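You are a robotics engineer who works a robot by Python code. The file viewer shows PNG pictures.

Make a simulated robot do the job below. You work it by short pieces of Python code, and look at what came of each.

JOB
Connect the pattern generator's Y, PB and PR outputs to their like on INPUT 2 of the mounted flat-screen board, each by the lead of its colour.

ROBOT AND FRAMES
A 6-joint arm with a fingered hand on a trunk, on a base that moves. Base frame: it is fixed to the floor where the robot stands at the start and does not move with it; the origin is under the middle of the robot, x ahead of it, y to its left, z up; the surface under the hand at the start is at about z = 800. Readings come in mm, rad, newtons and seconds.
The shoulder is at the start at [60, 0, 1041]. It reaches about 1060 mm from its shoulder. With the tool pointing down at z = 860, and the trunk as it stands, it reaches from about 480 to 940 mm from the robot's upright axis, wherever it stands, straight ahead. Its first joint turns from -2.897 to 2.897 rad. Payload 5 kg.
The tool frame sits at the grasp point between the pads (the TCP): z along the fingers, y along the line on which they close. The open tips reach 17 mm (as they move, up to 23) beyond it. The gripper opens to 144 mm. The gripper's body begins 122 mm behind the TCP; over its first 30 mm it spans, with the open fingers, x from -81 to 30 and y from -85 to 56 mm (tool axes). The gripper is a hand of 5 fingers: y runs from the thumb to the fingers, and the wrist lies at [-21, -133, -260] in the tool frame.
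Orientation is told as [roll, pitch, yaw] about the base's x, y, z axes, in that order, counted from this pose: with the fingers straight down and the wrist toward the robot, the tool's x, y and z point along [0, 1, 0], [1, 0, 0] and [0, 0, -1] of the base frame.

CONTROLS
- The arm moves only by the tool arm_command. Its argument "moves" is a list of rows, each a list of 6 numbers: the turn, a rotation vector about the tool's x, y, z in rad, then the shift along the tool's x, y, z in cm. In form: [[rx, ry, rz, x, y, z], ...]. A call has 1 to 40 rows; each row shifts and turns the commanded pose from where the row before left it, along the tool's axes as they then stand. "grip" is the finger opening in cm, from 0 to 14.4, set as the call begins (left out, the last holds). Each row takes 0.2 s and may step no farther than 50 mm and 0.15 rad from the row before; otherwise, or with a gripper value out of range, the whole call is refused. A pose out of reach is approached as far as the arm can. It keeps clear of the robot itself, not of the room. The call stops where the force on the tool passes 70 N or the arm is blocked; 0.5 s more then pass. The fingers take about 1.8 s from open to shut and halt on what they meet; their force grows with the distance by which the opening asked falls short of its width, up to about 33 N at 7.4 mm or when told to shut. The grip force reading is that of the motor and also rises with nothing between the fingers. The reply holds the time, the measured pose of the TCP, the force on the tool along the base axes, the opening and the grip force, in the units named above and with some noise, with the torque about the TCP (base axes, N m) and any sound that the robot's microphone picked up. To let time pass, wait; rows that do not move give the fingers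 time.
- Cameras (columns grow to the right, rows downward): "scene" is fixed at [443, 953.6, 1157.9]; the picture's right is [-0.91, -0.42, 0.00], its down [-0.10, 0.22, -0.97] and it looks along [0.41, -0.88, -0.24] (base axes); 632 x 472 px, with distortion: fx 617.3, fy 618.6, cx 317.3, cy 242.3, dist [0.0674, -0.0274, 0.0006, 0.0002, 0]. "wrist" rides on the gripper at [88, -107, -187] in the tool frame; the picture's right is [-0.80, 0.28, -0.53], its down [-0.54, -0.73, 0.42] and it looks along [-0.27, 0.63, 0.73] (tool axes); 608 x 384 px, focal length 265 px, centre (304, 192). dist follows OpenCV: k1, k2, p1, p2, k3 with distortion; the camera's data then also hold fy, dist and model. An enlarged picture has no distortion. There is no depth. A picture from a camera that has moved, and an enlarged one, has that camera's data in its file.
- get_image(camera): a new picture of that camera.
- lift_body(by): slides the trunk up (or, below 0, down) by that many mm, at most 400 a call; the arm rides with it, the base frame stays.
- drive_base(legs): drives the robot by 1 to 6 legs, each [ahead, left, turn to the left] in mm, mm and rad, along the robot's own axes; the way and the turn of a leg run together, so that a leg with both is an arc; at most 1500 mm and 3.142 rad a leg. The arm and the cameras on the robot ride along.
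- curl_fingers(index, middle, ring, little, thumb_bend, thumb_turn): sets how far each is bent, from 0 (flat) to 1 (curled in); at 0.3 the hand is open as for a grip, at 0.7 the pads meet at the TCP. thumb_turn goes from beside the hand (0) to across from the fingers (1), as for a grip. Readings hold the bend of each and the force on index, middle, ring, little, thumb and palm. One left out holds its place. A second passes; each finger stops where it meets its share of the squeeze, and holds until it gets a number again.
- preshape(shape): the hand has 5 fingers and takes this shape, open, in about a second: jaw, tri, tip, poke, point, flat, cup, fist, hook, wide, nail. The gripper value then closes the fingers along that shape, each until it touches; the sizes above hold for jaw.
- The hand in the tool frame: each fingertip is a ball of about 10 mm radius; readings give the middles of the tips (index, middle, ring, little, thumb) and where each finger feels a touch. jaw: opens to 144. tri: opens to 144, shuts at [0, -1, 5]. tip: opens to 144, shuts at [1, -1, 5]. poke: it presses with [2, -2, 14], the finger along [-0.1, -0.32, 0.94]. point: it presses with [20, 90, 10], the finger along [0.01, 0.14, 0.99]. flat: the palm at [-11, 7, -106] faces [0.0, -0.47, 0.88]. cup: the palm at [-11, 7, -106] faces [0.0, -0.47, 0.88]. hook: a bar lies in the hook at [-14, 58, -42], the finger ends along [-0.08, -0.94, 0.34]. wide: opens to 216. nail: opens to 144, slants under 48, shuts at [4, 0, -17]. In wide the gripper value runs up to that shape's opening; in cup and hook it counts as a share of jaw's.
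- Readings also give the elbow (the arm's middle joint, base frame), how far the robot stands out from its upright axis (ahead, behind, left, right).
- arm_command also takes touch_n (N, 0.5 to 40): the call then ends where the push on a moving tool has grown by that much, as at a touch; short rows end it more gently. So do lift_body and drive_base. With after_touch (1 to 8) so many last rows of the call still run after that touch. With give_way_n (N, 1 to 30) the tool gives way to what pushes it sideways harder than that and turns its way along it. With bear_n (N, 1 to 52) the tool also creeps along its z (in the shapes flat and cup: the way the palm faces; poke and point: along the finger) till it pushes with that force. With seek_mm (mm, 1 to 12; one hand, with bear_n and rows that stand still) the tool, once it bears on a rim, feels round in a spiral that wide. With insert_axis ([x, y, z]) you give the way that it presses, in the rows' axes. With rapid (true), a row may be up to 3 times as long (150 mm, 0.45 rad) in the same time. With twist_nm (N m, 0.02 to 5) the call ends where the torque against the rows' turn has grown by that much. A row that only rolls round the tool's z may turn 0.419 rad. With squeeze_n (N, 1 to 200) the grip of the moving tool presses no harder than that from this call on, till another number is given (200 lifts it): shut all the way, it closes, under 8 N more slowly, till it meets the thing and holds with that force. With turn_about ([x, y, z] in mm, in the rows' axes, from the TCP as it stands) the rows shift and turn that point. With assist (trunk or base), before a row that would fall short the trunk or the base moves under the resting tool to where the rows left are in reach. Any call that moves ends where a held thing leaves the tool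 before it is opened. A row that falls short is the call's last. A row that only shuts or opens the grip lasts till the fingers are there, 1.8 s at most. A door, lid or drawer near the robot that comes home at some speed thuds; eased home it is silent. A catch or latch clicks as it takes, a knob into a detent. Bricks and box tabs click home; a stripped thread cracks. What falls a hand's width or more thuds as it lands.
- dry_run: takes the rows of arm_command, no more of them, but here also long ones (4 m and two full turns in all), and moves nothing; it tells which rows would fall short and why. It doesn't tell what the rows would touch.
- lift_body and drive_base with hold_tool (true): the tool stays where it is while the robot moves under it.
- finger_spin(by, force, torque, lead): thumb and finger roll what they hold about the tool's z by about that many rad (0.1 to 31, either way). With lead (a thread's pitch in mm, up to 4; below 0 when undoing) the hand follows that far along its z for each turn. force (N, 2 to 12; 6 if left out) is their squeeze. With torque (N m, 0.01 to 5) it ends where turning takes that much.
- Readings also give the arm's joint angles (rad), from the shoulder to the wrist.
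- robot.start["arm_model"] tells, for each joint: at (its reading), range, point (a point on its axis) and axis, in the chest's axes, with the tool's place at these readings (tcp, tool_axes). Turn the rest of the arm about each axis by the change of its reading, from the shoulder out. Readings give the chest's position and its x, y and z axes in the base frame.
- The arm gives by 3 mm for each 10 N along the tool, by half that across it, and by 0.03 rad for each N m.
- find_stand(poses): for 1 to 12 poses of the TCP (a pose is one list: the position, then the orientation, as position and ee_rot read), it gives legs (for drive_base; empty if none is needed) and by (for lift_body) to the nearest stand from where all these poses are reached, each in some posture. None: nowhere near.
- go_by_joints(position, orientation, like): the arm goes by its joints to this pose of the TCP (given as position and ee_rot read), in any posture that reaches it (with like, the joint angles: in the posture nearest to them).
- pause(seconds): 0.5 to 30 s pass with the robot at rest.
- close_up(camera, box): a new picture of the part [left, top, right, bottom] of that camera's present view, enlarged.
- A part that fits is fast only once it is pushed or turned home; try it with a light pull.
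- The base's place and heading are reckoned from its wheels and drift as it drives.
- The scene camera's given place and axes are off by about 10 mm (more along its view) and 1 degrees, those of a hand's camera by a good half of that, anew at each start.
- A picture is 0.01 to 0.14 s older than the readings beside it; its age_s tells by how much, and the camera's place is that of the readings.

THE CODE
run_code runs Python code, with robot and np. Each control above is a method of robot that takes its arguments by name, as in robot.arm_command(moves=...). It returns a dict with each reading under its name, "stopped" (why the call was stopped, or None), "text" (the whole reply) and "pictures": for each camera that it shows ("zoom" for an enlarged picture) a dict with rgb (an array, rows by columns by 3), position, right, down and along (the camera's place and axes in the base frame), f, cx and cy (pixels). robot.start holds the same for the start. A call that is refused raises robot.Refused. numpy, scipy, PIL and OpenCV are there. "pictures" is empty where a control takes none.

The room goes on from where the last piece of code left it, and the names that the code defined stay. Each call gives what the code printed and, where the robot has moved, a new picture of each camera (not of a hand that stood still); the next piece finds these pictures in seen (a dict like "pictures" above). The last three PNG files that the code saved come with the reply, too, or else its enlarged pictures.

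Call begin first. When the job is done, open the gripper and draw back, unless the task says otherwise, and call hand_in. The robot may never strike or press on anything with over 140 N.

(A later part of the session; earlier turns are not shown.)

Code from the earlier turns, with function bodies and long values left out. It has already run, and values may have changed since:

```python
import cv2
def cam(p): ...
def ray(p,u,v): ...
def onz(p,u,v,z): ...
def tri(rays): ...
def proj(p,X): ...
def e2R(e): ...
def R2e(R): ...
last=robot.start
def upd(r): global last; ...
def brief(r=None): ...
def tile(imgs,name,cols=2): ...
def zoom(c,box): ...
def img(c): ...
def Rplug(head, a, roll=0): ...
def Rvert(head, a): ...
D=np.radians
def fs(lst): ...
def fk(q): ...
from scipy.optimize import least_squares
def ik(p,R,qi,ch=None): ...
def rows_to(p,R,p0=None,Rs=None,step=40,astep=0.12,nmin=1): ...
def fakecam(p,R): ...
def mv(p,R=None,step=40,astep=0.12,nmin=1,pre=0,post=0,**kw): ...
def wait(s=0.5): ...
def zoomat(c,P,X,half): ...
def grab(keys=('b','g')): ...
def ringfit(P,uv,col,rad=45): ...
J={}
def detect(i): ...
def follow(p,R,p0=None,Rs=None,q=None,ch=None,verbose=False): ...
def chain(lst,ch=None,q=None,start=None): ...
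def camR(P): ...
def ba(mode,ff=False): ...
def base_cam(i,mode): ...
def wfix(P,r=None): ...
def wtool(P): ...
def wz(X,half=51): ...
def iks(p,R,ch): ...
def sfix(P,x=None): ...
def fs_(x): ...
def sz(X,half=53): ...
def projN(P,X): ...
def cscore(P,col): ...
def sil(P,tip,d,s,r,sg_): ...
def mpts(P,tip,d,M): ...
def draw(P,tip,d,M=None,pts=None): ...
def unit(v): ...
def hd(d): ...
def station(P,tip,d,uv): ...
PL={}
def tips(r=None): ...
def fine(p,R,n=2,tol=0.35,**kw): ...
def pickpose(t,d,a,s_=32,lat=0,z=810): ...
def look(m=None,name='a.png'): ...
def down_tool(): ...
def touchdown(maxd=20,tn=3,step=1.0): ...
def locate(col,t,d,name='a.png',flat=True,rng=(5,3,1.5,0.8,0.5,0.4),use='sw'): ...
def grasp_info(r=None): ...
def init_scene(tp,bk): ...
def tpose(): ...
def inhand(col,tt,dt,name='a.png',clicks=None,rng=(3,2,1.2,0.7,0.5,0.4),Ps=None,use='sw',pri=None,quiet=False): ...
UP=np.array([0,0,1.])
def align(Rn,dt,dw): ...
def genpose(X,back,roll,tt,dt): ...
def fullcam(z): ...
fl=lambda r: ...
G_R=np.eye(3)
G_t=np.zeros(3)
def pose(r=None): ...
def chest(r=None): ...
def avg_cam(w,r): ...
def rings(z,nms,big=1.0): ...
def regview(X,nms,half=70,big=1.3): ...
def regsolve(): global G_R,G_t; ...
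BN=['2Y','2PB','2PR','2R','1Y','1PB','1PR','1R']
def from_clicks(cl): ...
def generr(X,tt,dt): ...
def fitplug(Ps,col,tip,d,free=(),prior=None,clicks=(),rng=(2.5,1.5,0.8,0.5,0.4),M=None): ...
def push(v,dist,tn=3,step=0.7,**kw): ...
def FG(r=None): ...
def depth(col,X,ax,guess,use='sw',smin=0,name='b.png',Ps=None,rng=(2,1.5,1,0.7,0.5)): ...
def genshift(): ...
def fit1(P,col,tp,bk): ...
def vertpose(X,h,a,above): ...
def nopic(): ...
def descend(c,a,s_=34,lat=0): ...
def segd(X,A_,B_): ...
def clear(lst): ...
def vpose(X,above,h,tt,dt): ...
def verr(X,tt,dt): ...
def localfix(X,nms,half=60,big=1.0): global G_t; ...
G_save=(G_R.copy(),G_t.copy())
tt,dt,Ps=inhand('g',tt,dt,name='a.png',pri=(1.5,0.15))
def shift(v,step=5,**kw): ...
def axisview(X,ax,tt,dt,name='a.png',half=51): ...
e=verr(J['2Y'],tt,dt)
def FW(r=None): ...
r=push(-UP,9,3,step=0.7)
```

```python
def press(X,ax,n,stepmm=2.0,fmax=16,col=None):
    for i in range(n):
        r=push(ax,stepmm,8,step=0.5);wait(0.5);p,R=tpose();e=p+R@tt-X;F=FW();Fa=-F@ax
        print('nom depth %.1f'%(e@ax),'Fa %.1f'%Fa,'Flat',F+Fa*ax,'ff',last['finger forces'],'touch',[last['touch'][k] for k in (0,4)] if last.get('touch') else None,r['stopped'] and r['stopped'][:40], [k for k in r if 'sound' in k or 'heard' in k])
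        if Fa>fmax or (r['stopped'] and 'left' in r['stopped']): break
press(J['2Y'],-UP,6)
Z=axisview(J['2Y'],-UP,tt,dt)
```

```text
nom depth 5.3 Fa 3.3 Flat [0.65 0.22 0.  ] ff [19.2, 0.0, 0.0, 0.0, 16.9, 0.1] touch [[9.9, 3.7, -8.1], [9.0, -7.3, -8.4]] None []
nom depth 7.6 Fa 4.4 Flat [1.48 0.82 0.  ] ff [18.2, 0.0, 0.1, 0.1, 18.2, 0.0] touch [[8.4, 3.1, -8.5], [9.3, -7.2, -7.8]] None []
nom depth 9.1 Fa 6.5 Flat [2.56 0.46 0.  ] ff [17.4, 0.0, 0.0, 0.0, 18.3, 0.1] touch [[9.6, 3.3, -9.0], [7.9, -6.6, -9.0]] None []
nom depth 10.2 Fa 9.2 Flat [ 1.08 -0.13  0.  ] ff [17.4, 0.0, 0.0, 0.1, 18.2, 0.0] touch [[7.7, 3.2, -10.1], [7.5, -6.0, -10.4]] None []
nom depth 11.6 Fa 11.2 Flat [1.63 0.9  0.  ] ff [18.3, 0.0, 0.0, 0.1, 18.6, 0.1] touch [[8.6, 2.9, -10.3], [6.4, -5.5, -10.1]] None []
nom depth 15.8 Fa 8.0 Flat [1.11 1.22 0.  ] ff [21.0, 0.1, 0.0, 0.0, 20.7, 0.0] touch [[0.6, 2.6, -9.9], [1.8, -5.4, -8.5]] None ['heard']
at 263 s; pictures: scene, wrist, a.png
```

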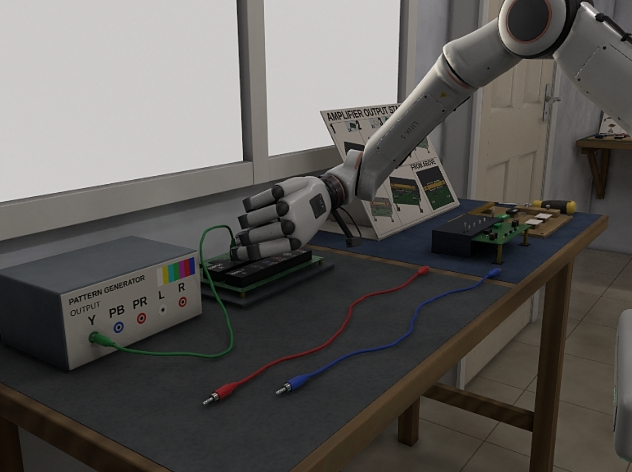

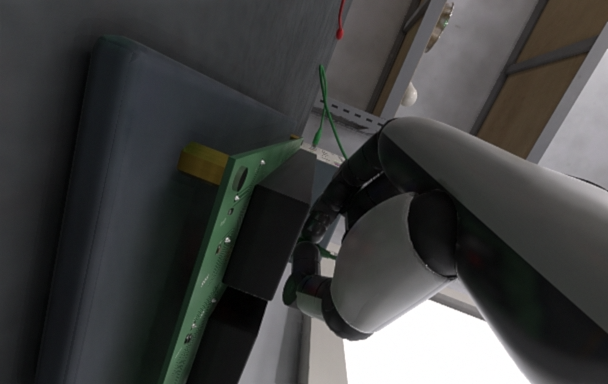

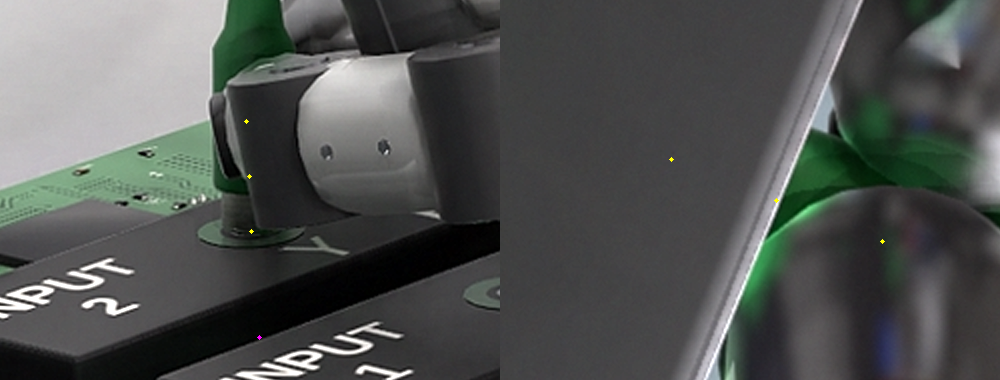

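```python
print(r.get('heard'))
def press(X,ax,n,stepmm=2.0,fmax=14):
    for i in range(n):
        r=push(ax,stepmm,8,step=0.5);r2=wait(0.5);p,R=tpose();e=p+R@tt-X;F=FW();Fa=-F@ax
        print('nom depth %.1f'%(e@ax),'Fa %.1f'%Fa,'Flat',F+Fa*ax,'ff',last['finger forces'],'touch',[last['touch'][k] for k in (0,4)] if last.get('touch') else None,r['stopped'] and r['stopped'][:40], r.get('heard'),r2.get('heard'))
        if Fa>fmax or (r['stopped'] and 'left' in r['stopped']): break
press(J['2Y'],-UP,3,1.3)
Z=axisview(J['2Y'],-UP,tt,dt)
```

```text
None
nom depth 16.6 Fa 8.2 Flat [ 2.04 -1.61  0.  ] ff [18.1, 0.0, 0.0, 0.0, 21.0, 0.0] touch [[1.3, 3.3, -10.3], [3.3, -6.2, -9.1]] None None None
nom depth 17.6 Fa 10.3 Flat [ 1.52 -1.69  0.  ] ff [18.5, 0.0, 0.0, 0.0, 20.5, 0.0] touch [[0.8, 3.2, -9.9], [4.0, -6.3, -8.0]] None None None
nom depth 18.1 Fa 11.0 Flat [ 1.08 -2.2   0.  ] ff [18.8, 0.0, 0.1, 0.0, 20.6, 0.0] touch [[1.4, 3.4, -10.1], [4.2, -6.2, -8.5]] None None None
at 268 s; pictures: scene, wrist, a.png
```

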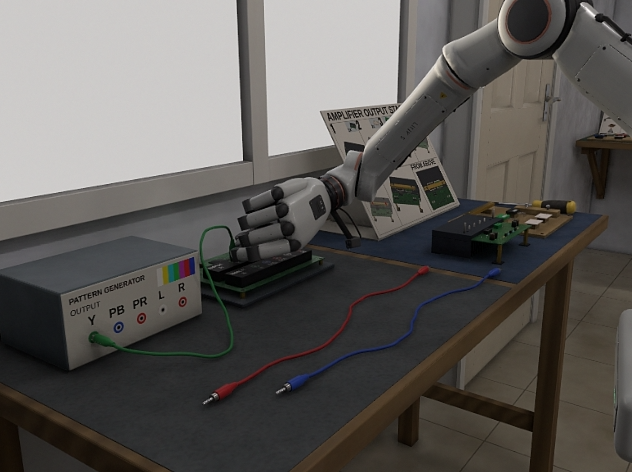

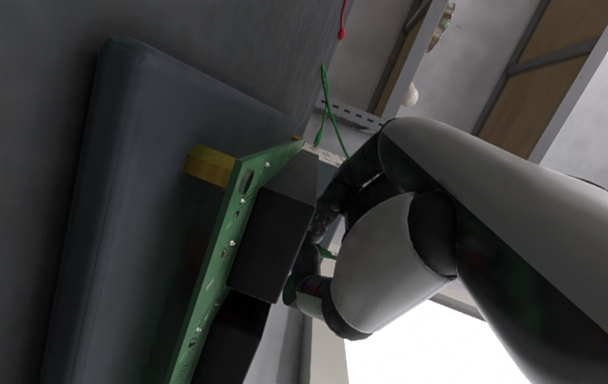

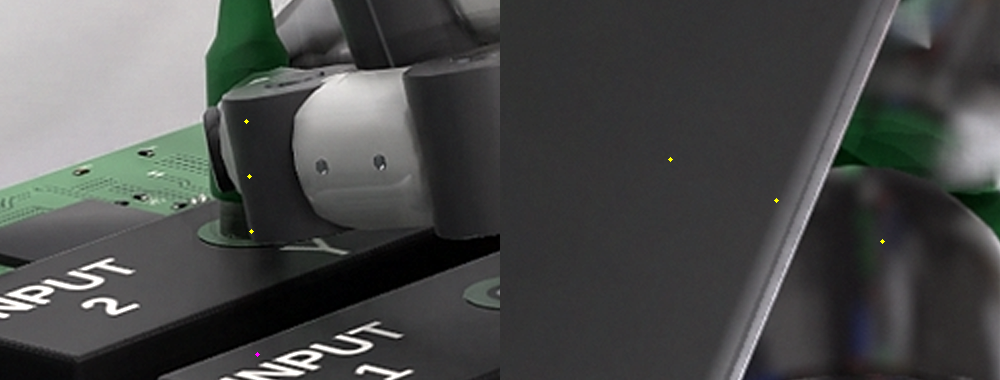

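```python
F=FW();shift([F[0]*0.25,F[1]*0.25,0])
press(J['2Y'],-UP,3,1.3,15)
Z=axisview(J['2Y'],-UP,tt,dt)
```

```text
nom depth 18.6 Fa 10.4 Flat [-0.13  0.21  0.  ] ff [20.2, 0.0, 0.0, 0.0, 19.5, 0.1] touch [[3.2, 2.7, -10.3], [2.9, -5.9, -8.8]] None None None
nom depth 18.9 Fa 11.5 Flat [-0.09  0.15  0.  ] ff [20.6, 0.1, 0.1, 0.0, 20.0, 0.0] touch [[2.7, 3.6, -10.2], [3.0, -5.4, -9.6]] None None None
nom depth 20.5 Fa 14.4 Flat [-0.23  0.35  0.  ] ff [20.8, 0.0, 0.0, 0.1, 20.1, 0.0] touch [[2.5, 2.8, -10.2], [1.9, -5.3, -9.0]] None None None
at 272 s; pictures: scene, wrist, a.png
```

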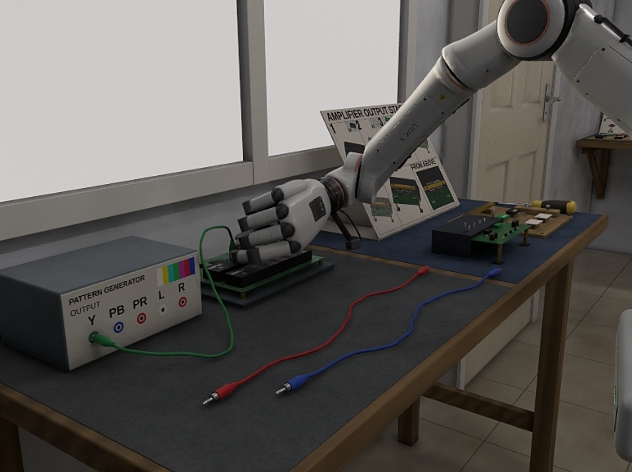

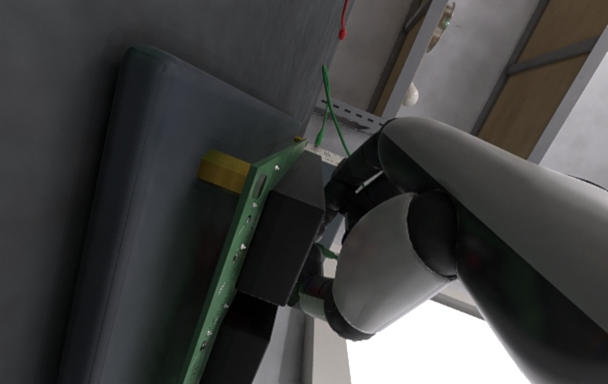

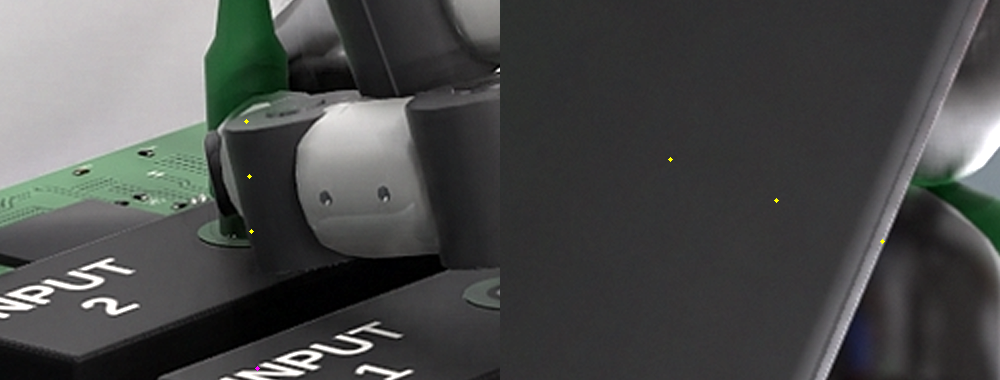

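```python
def release_board(h):
    shift([0,0,3.5],step=1.2);print(FW())
    upd(robot.arm_command(moves=[[0]*6]*4,grip=2.4));grasp_info()
    hv=np.array([np.cos(D(h)),np.sin(D(h)),0])
    p,R=pose();r=mv(p-hv*35+UP*12,R,step=5,touch_n=5);brief()
    if r['stopped']: return
    p,R=pose();r=mv(p-hv*30+UP*45,R,step=15);wait(0.5)
release_board(27)
G_R,G_t=G_save[0].copy(),G_save[1].copy();localfix(J['2PR'],BN,70)
t,d=depth('g',J['2Y'],-UP,14)
```

```text
[ 1.3 -2.6  7.3]
gap 25.1 gf 0.0 ff [0.1, 0.0, 0.0, 0.0, 0.0, 0.0] tips [3.0, 23.0, -15.0] [3.0, -24.6, -18.0] touch None F [0.15, -0.49, 0.14] pos [988.1, 129.1, 856.4]
t 277.8 stop None pos [956.9, 113.2, 864.0] rot [-1.24, -0.019, 2.042] F [0.4, 0.2, -1.0] T [0.0, -0.03, 0.01] gap 25.2 gf 0.1 ff [0.0, 0.1, 0.1, 0.0, 0.0, 0.1]
localfix ['2PB', '2PR', '1R'] [ 1.86 -1.93  0.23] rms 0.15
depth 14.08 off [ 0.1  -0.29  0.  ] tilt 0.6 [29, 43]
at 280 s; pictures: scene, wrist, b.png
```

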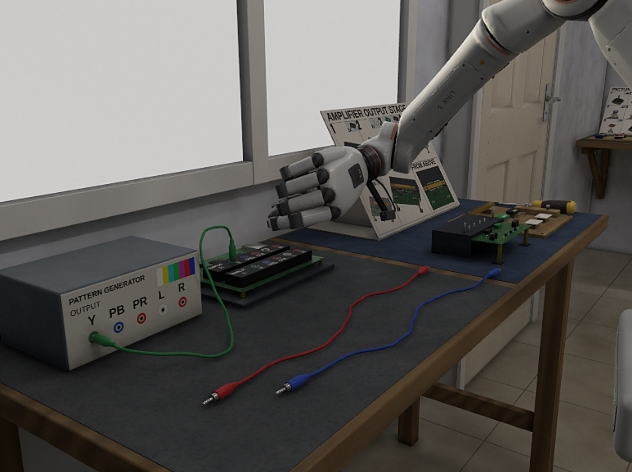

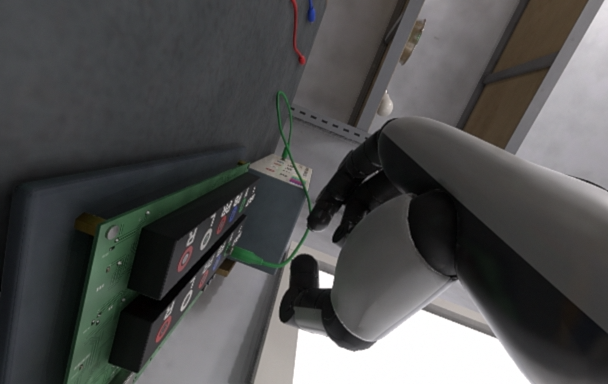

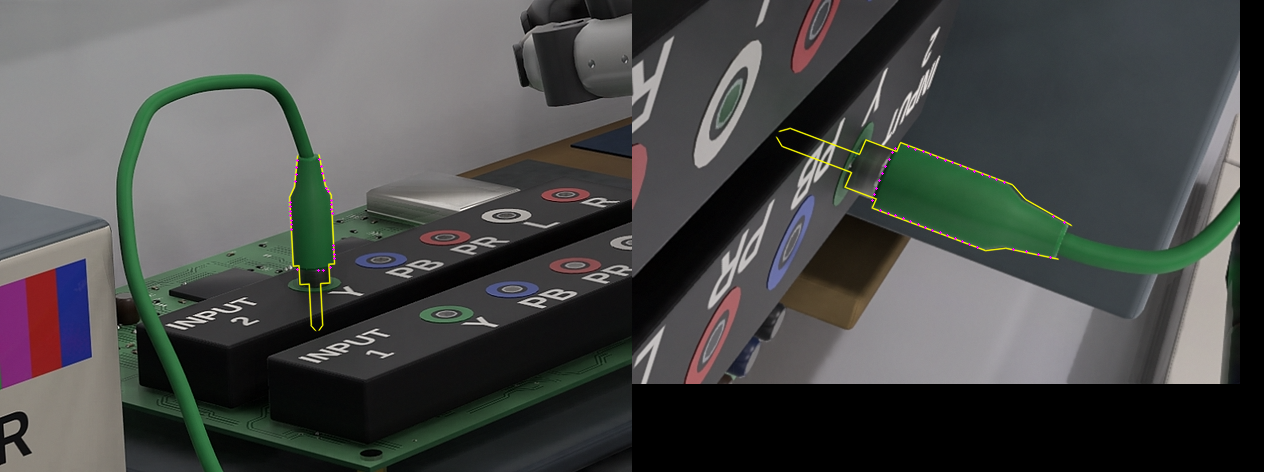

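```python
G_R,G_t=G_save[0].copy(),G_save[1].copy()
t,d=PL['bB'];p,R=pickpose(t,d,D(22),34,0,826)
ph=p+UP*45-d*25
pv=(np.array([850,100,950.]),pose()[1]);pm=(np.array([700,0,930.]),R)
chain([pv,pm,(ph,R),(p-UP*16,R)]);clear([pv,pm,(ph,R)])
print(robot.dry_run(moves=rows_to(*pv)+rows_to(*pm,*pv))['text'][:300])
```

```text
[850. 100. 950.] [0.5  0.37 0.   1.95 0.79 1.76 2.06] {'marg': 0.61, 'm6': 1.71, 'err': 0.0, 'dq': 0.06}
[700.   0. 930.] [ 0.04  0.48  0.    1.49 -1.1   2.43  2.57] {'marg': 0.37, 'm6': 1.74, 'err': 0.0, 'dq': 0.05}
[592.37 -71.19 854.41] [ 0.2   0.32  0.    1.93 -0.9   1.94  2.79] {'marg': 0.21, 'm6': 1.94, 'err': 0.0, 'dq': 0.07}
[585.84 -95.32 793.3 ] [ 0.25  0.42  0.    1.96 -0.84  1.75  2.89] {'marg': 0.12, 'm6': 1.75, 'err': 0.0, 'dq': 0.05}
min wrist-sign, cam-sign, wrist z, cam z [ 203.77  178.88 1009.62  883.71] wrist end [ 698.95 -129.57 1051.05]
min wrist-sign, cam-sign, wrist z, cam z [ 280.15  235.59 1051.05  925.14] wrist end [ 858.91   78.08 1163.2 ]
min wrist-sign, cam-sign, wrist z, cam z [ 347.31  300.23 1087.61 1063.09] wrist end [ 751.27    6.89 1087.61]
every row is in reach
fingertips at the last pose, as now bent (base frame): [[678.0, 9.0, 945.0], [715.0, 35.0, 988.0], [725.0, 58.0, 991.0], [732.0, 76.0, 993.0], [723.0, -2.0, 948.0]]
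at 280 s; pictures: scene, wrist
```

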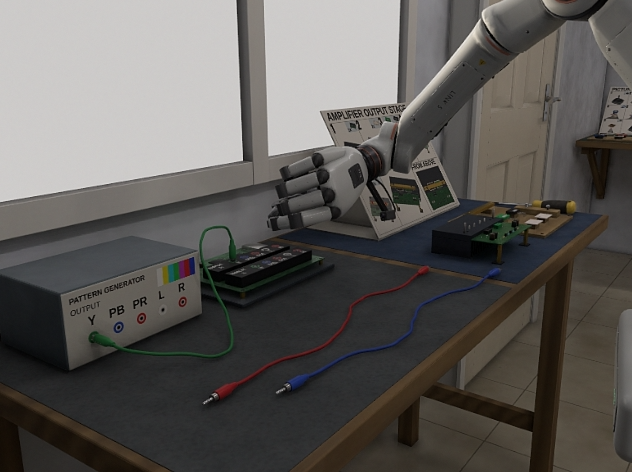

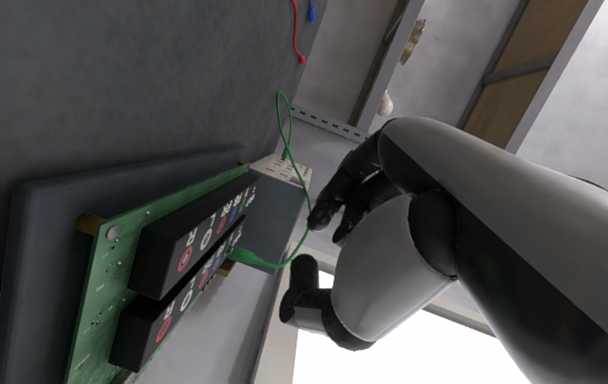

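```python
mv(*pv,step=25);mv(*pm,step=25);mv(ph,R,step=20);upd(robot.arm_command(moves=[[0]*6],grip=2.2));wait(0.5);brief()
t,d=locate('b',*PL['bB']);PL['bB']=(t,d)
```

```text
t 288.9 stop None pos [593.1, -72.0, 857.0] rot [0.387, 0.0, 2.879] F [0.3, -0.1, -0.1] T [0.0, 0.02, -0.01] gap 21.1 gf 0.1 ff [0.0, 0.1, 0.1, 0.1, 0.1, 0.0]
b [536.51 -99.44 805.12] [-153.04    1.48] [6, 0]
at 289 s; pictures: scene, wrist, a.png
```

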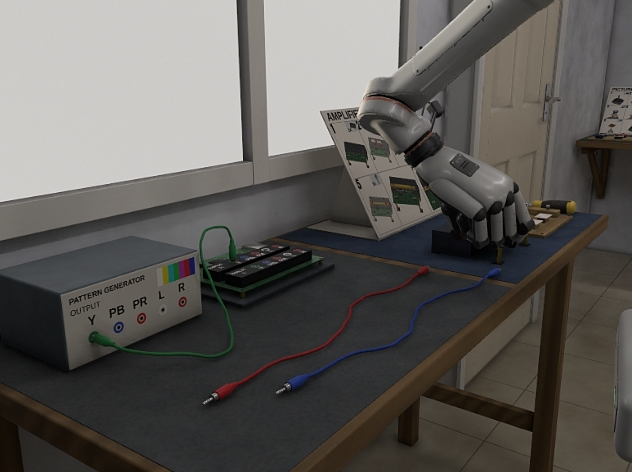

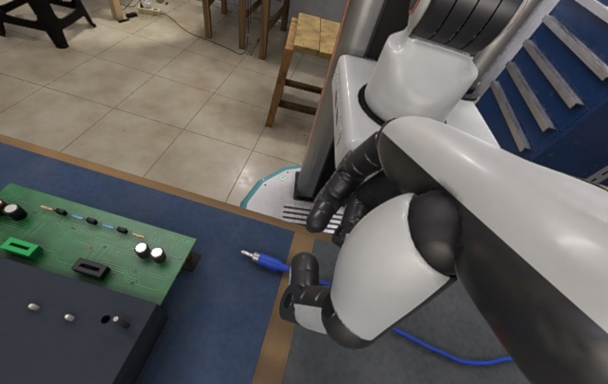

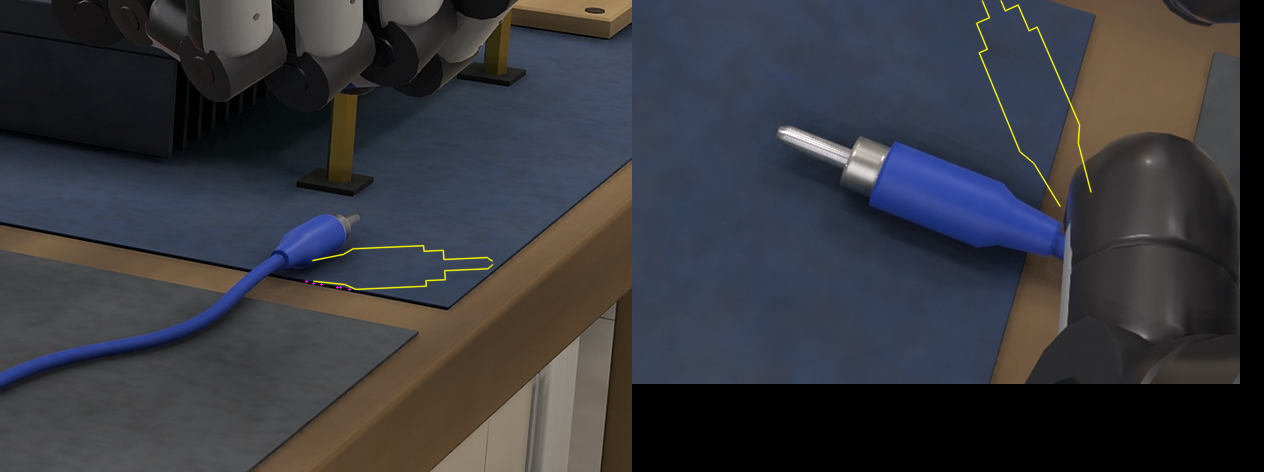

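```python
_cs=cscore
def cscore(P,col):
    s_=_cs(P,col)
    return np.clip(s_-P['off'],0,None)*2 if 'off' in P else s_
m=np.array([578.32,-125.43,805.89])+np.array([0.261,0.965,0])*26
Ps=[sz(m),wz(m)]
for P in Ps: P['off']=0.26
A_,B_=onz(Ps[1],779-632,130,805.9),onz(Ps[1],1058-632,240,805.9)
t,d,M,ims,n=fitplug(Ps,'b',A_,unit(A_-B_),prior=lambda t_,dd:[(t_[2]-805.9)/1,dd[2]/0.03],rng=(2,1.2,0.8,0.5,0.4));print(t,hd(d),n);tile(ims,'a.png');PL['bB']=(t,d)
```

```text
[ 577.79 -128.66  806.05] [-105.26    0.55] [21, 42]
at 289 s; pictures: a.png
```

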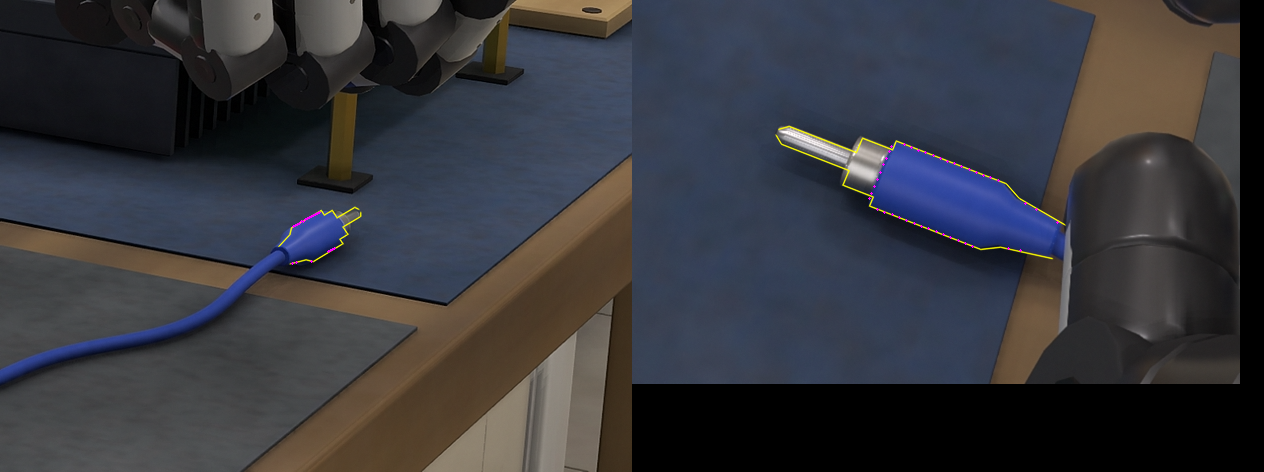

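```python
def pick(c,a,s_=34,lat=0):
    descend(c,a,s_,lat)
    z2=wz(np.mean(tips(),0))
    if not last.get('touch') or pose()[0][2]>798.5: print('not down as expected');tile([z2['rgb'],sz(np.mean(tips(),0))['rgb']],'a.png');return False
    r=upd(robot.arm_command(moves=[[0]*6]*10,grip=0,squeeze_n=6,bear_n=3,insert_axis=down_tool()));grasp_info()
    p,R=pose();r=mv(p+[0,0,15],R,step=4,post=2);grasp_info()
    if not r['stopped']:
        for sq in [12,20]:
            r=upd(robot.arm_command(moves=[[0]*6]*6,grip=0,squeeze_n=sq));grasp_info()
    z4=wz(np.mean(tips(),0));tile([z2['rgb'],z4['rgb']],'a.png');return not r['stopped']
ok=pick('bB',22);print(ok)
```

```text
t 296.4 stop stopped in row 19: the force on the tool changed by as much as was asked; the commanded pose now lies on the row's line, as far along as the tool got pos [585.5, -98.3, 794.1] rot [0.385, 0.002, 2.868] F [-0.4, 0.2, -0.2] T [0.0, 0.0, -0.01] gap 22.1 gf 0.1 ff [0.1, 0.0, 0.0, 0.0, 0.2, 0.1]
[566.04 -91.38 810.19] [ 608.34 -101.25  812.22] None
not down as expected
False
at 296 s; pictures: scene, wrist, a.png
```

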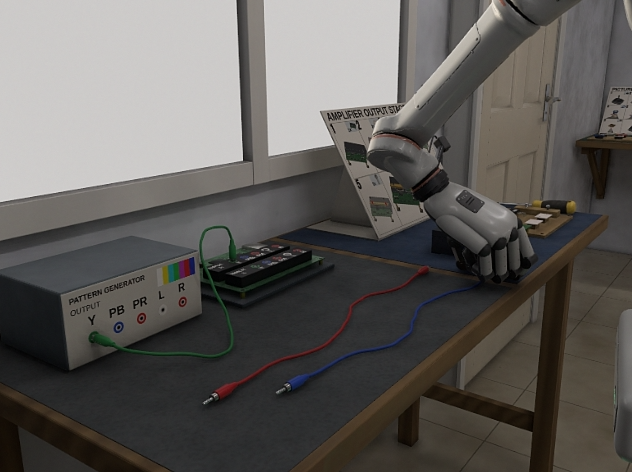

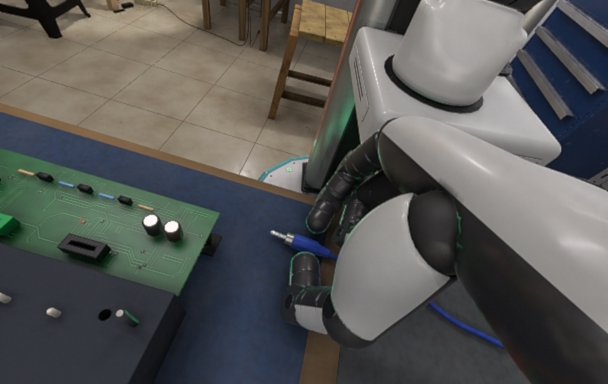

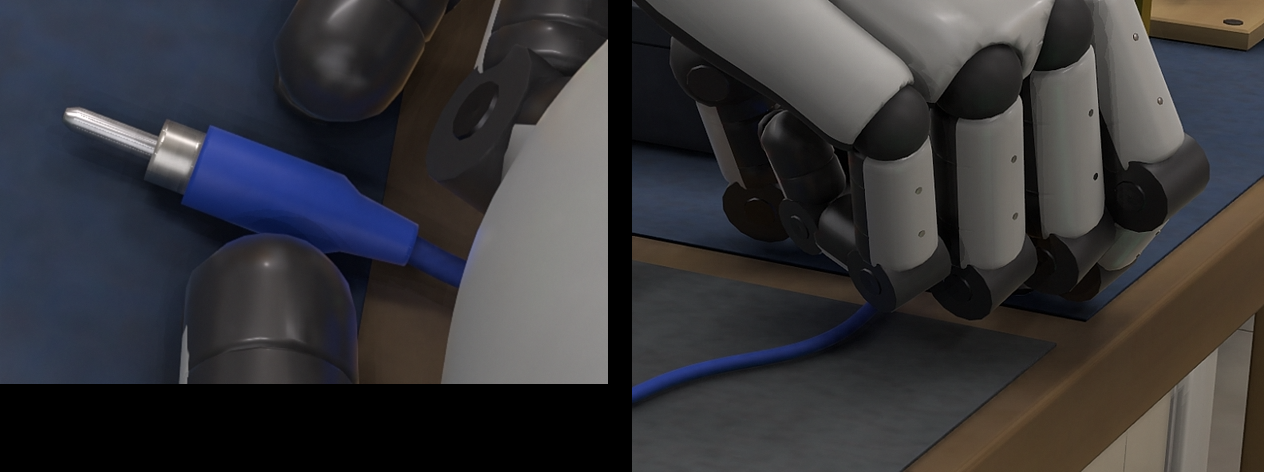

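```python
def close_lift():
    r=upd(robot.arm_command(moves=[[0]*6]*10,grip=0,squeeze_n=6,bear_n=3,insert_axis=down_tool()));grasp_info()
    p,R=pose();r=mv(p+[0,0,15],R,step=4,post=2);grasp_info()
    if not r['stopped']:
        for sq in [12,20]:
            r=upd(robot.arm_command(moves=[[0]*6]*6,grip=0,squeeze_n=sq));grasp_info()
    return not r['stopped']
ok=close_lift();print(ok)
P=wz(np.mean(tips(),0));P['off']=0.26
tt,dt,Ps=inhand('b',np.array([35,-1,1.8]),unit([0.94,-0.02,0.34]),Ps=[P],pri=(0.7,0.1))
```

```text
gap 4.8 gf 6.2 ff [6.9, 0.0, 0.0, 0.0, 7.6, 0.1] tips [5.0, 11.0, -15.6] [2.9, -13.7, -19.0] touch [[3.6, 3.8, -14.4], None, None, None, [2.2, -8.5, -13.1]] F [0.16, -0.06, 2.39] pos [586.5, -97.1, 793.7]
gap 2.6 gf 2.7 ff [2.1, 0.1, 0.0, 0.0, 2.0, 0.1] tips [5.1, 10.0, -14.9] [2.7, -14.2, -17.5] touch [[2.7, 2.8, -11.6], None, None, None, [2.0, -5.6, -13.8]] F [-0.06, -0.41, 0.31] pos [585.9, -98.0, 808.2]
gap 3.1 gf 4.7 ff [4.1, 0.0, 0.0, 0.0, 4.6, 0.1] tips [5.3, 9.9, -16.2] [3.3, -14.0, -18.0] touch [[3.3, 2.9, -12.8], None, None, None, [3.5, -6.2, -12.9]] F [-0.02, -0.16, -0.31] pos [585.9, -98.0, 808.1]
gap 2.9 gf 8.9 ff [6.8, 0.0, 0.1, 0.0, 7.0, 0.1] tips [5.3, 9.9, -16.2] [3.3, -14.0, -18.0] touch [[3.7, 3.3, -12.4], None, None, None, [4.9, -6.0, -12.3]] F [0.16, -0.36, -0.33] pos [585.9, -98.0, 808.1]
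True
world [ 577.6  -129.82  819.74] [-104.1     3.78] tool [34.93 -0.67  0.82] [ 0.95 -0.03  0.31] a 18.2 [21]
at 303 s; pictures: scene, wrist, a.png
```

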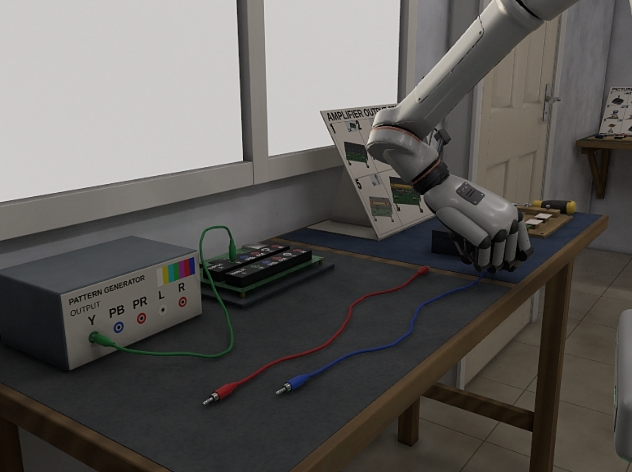

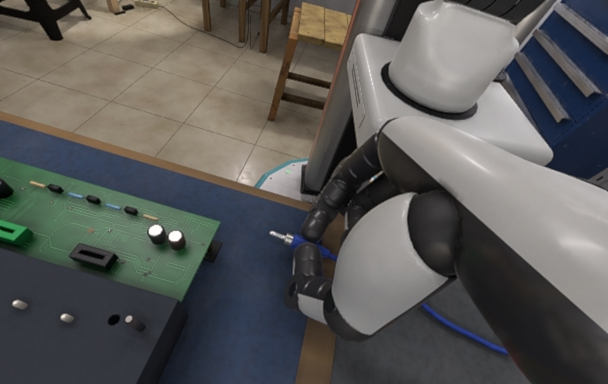

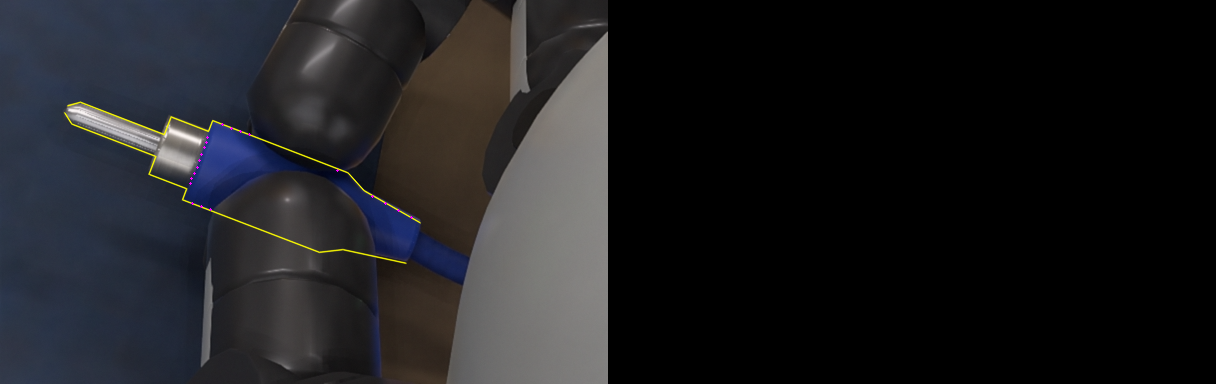

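```python
p0,Rs=pose()
w0=(p0+[8,20,40],Rs);w1=(np.array([630,-30,940.]),Rs);w1b=(np.array([730,0,960.]),Rs)
w2=vpose(np.array([870,80,840.]),85,27,tt,dt)
chain([w0,w1,w1b,w2]);clear([w0,w1,w1b,w2])
for w_ in (w0,w1,w1b):
    r=mv(*w_,step=15)
    if r['stopped']: break
grasp_info();s1=img('scene')
if not r['stopped']:
    r=mv(*w2,step=12,astep=0.08);wait(0.6);grasp_info()
    tt2,dt2,Ps=inhand('b',tt,dt,name='a.png',pri=(1.5,0.15))
```

```text
[593.9  -78.84 847.77] [ 0.21  0.35  0.    1.91 -0.89  1.93  2.8 ] {'marg': 0.16, 'm6': 1.84, 'err': 0.0, 'dq': 0.05}
[630. -30. 940.] [ 0.11  0.3   0.    1.73 -1.06  2.31  2.61] {'marg': 0.23, 'm6': 1.98, 'err': 0.0, 'dq': 0.07}
[730.   0. 960.] [ 0.04  0.55  0.    1.3  -1.3   2.68  2.35] {'marg': 0.19, 'm6': 2.35, 'err': 0.0, 'dq': 0.09}
[879.16  84.37 958.44] [0.5  0.44 0.   1.83 0.79 1.78 2.1 ] {'marg': 0.22, 'm6': 1.77, 'err': 0.0, 'dq': 0.06}
min wrist-sign, cam-sign, wrist z, cam z [ 310.51  271.64 1040.86 1016.47] wrist end [ 753.57   -1.97 1080.86]
min wrist-sign, cam-sign, wrist z, cam z [ 336.79  293.62 1080.86 1056.47] wrist end [ 789.67   46.87 1173.08]
min wrist-sign, cam-sign, wrist z, cam z [ 383.86  303.58 1173.08 1148.7 ] wrist end [ 889.67   76.87 1193.08]
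min wrist-sign, cam-sign, wrist z, cam z [ 254.42  210.7  1055.89  930.59] wrist end [ 726.6  -145.77 1055.89]
gap 1.3 gf 8.9 ff [8.3, 0.1, 0.1, 0.0, 8.2, 0.0] tips [5.0, 10.0, -14.8] [3.0, -13.8, -17.7] touch [[2.3, 2.5, -11.1], None, None, None, [3.5, -6.5, -11.7]] F [-0.9, -0.1, -0.6] pos [729.9, -0.2, 960.9]
gap 1.7 gf 9.0 ff [8.0, 0.0, 0.0, 0.0, 8.0, 0.0] tips [5.6, 9.7, -15.6] [3.6, -13.9, -17.9] touch [[4.4, 3.0, -12.4], None, None, None, [3.0, -4.8, -11.6]] F [0.06, -0.08, -0.63] pos [879.8, 85.2, 958.5]
world [868.82  80.41 924.5 ] [141.89 -87.4 ] tool [35.78  0.46  0.14] [0.96 0.01 0.29] a 17.1 [26, 18]
at 314 s; pictures: scene, wrist, a.png
```

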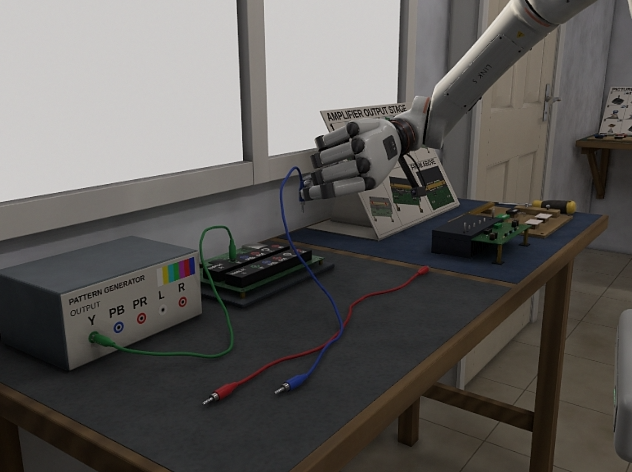

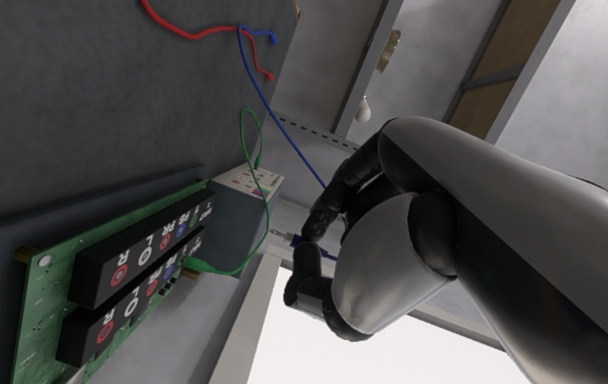

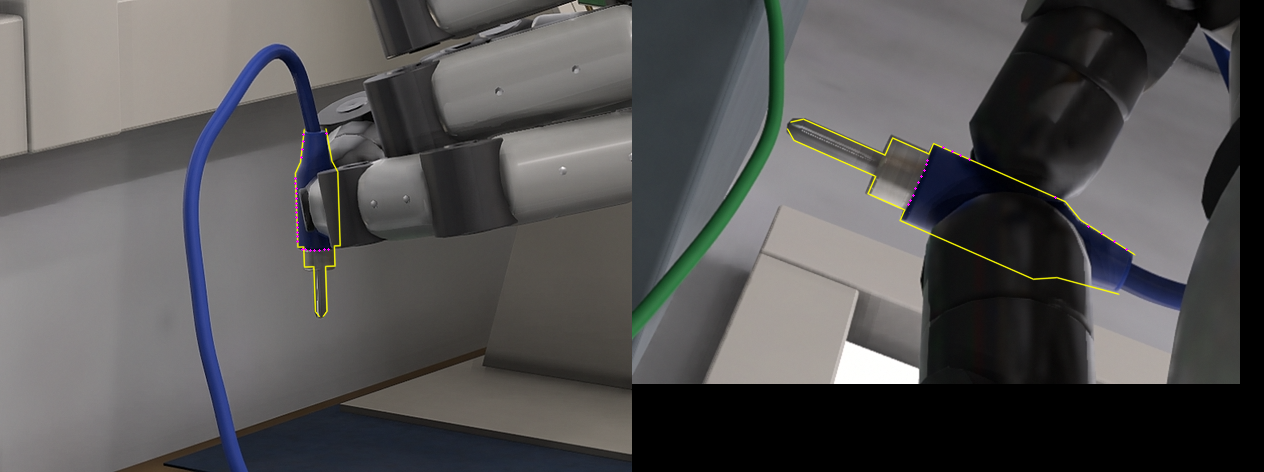

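```python
tt,dt=tt2,dt2;HB=30
r=mv(*vpose(J['2PB'],50,HB,tt,dt),step=12);wait(0.5)
r=mv(*vpose(J['2PB'],28,HB,tt,dt),step=6,touch_n=4);wait(0.5);grasp_info()
localfix(J['2PB'],BN);localfix(J['2PB'],BN)
tt,dt,Ps=inhand('b',tt,dt,name='a.png',pri=(1.5,0.15));e=verr(J['2PB'],tt,dt)
```

```text
gap 1.3 gf 9.0 ff [8.0, 0.1, 0.1, 0.0, 7.7, 0.1] tips [4.6, 10.2, -15.0] [2.9, -14.5, -17.8] touch [[3.6, 3.4, -13.1], None, None, None, [4.6, -5.4, -10.1]] F [-0.04, 0.02, 0.01] pos [984.3, 100.7, 904.7]
localfix ['2PB', '2PR'] [ 1.94 -1.58 -0.45] rms 0.12
localfix ['2PB', '2PR'] [-0.06 -0.21  0.04] rms 0.11
world [976.94  91.93 869.71] [-71.   -89.41] tool [35.46 -0.64 -0.32] [ 0.96 -0.    0.29] a 17.0 [21, 19]
tip rel [ 1.86 -3.   29.73] tilt deg [ 0.19 -0.56]
at 319 s; pictures: scene, wrist, a.png
```

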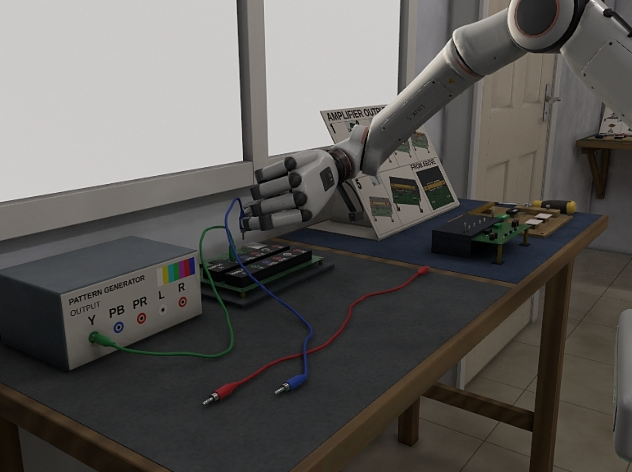

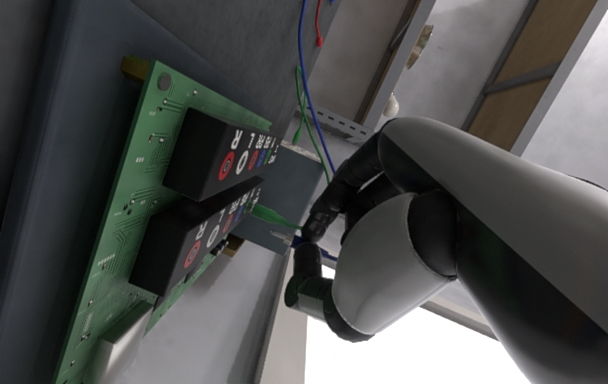

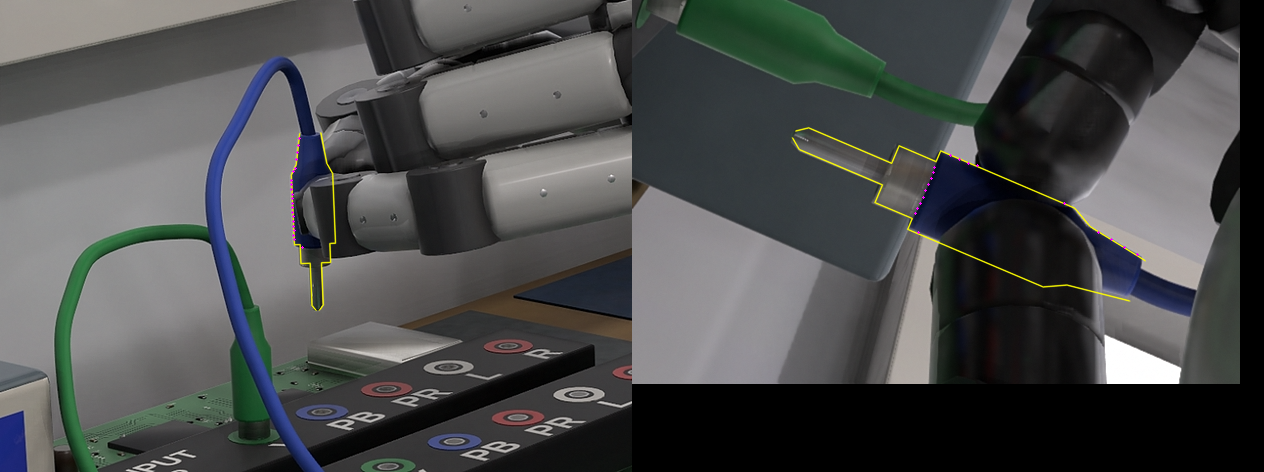

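```python
r=shift([-e[0],-e[1],7-e[2]],step=3,touch_n=3);print(r['stopped']);wait(0.5);e=verr(J['2PB'],tt,dt)
tt,dt,Ps=inhand('b',tt,dt,name=None,pri=(1.0,0.1));e=verr(J['2PB'],tt,dt)
Z=axisview(J['2PB'],-UP,tt,dt)
```

```text
None
tip rel [-0.3  -0.51  7.29] tilt deg [ 0.2  -0.61]
world [974.34  93.55 847.17] [-89.4  -88.86] tool [35.8  -1.16 -1.08] [ 0.96 -0.01  0.28] a 16.5 [24, 18]
tip rel [-0.75 -1.37  7.19] tilt deg [ 0.01 -1.14]
at 322 s; pictures: scene, wrist, a.png
```

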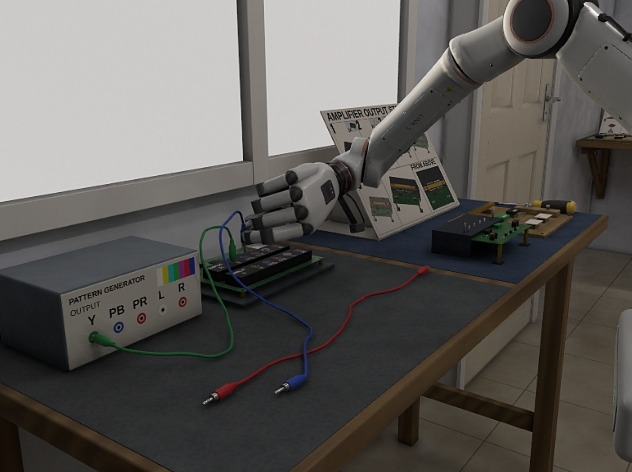

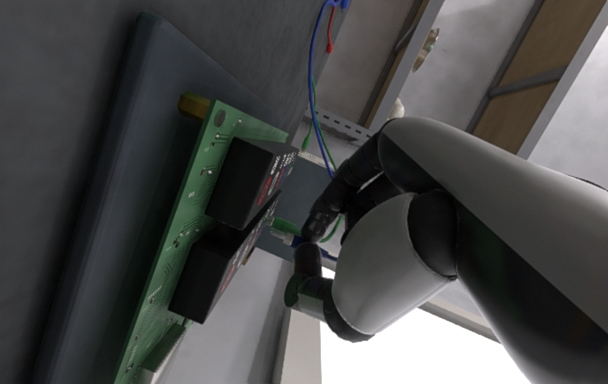

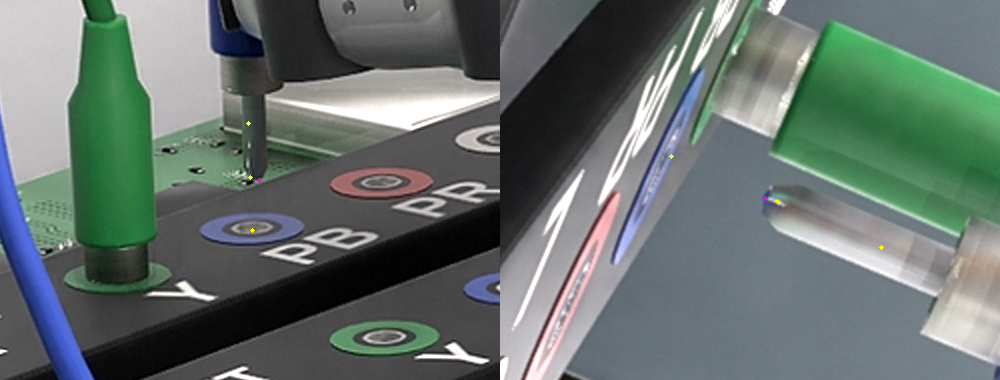

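```python
r=shift([0.9,-0.4,-5],step=2,touch_n=3);print(r['stopped']);wait(0.5);e=verr(J['2PB'],tt,dt)
Z=axisview(J['2PB'],-UP,tt,dt)
```

```text
None
tip rel [-1.05 -1.45  3.86] tilt deg [ 0.03 -1.11]
at 324 s; pictures: scene, wrist, a.png
```

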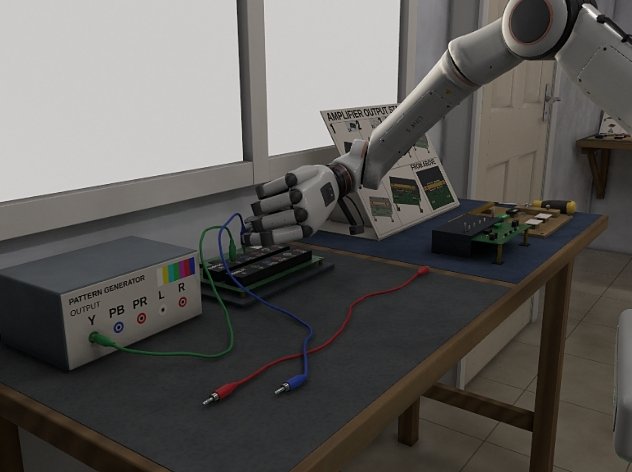

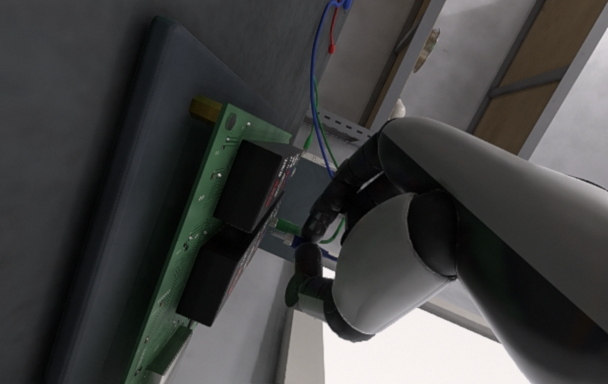

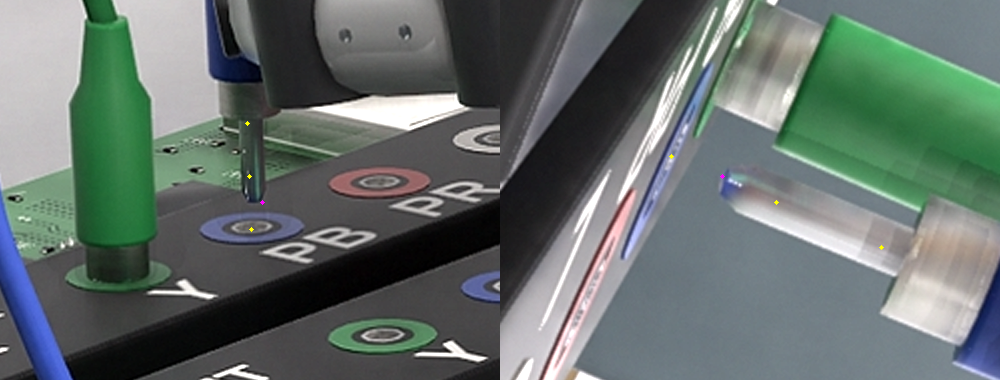

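```python
shift([0.4,0,0])
r=push(-UP,9,3,step=0.7);print(r['stopped']);wait(0.5);verr(J['2PB'],tt,dt);print(FW());grasp_info()
Z=axisview(J['2PB'],-UP,tt,dt)
```

```text
stopped in row 13: the force on the tool changed by as much as was asked; the commanded pose now lies on the row's line, as far along as the tool got
tip rel [ 0.26 -0.93 -4.2 ] tilt deg [ 0.06 -1.07]
[0.17 0.65 1.  ]
gap 1.1 gf 9.0 ff [10.9, 0.0, 0.0, 0.0, 10.5, 0.0] tips [5.3, 10.8, -14.7] [3.2, -12.9, -17.9] touch [[3.4, 3.1, -12.4], None, None, None, [2.7, -5.3, -10.8]] F [0.17, 0.65, 1.0] pos [982.8, 103.7, 870.3]
at 328 s; pictures: scene, wrist, a.png
```

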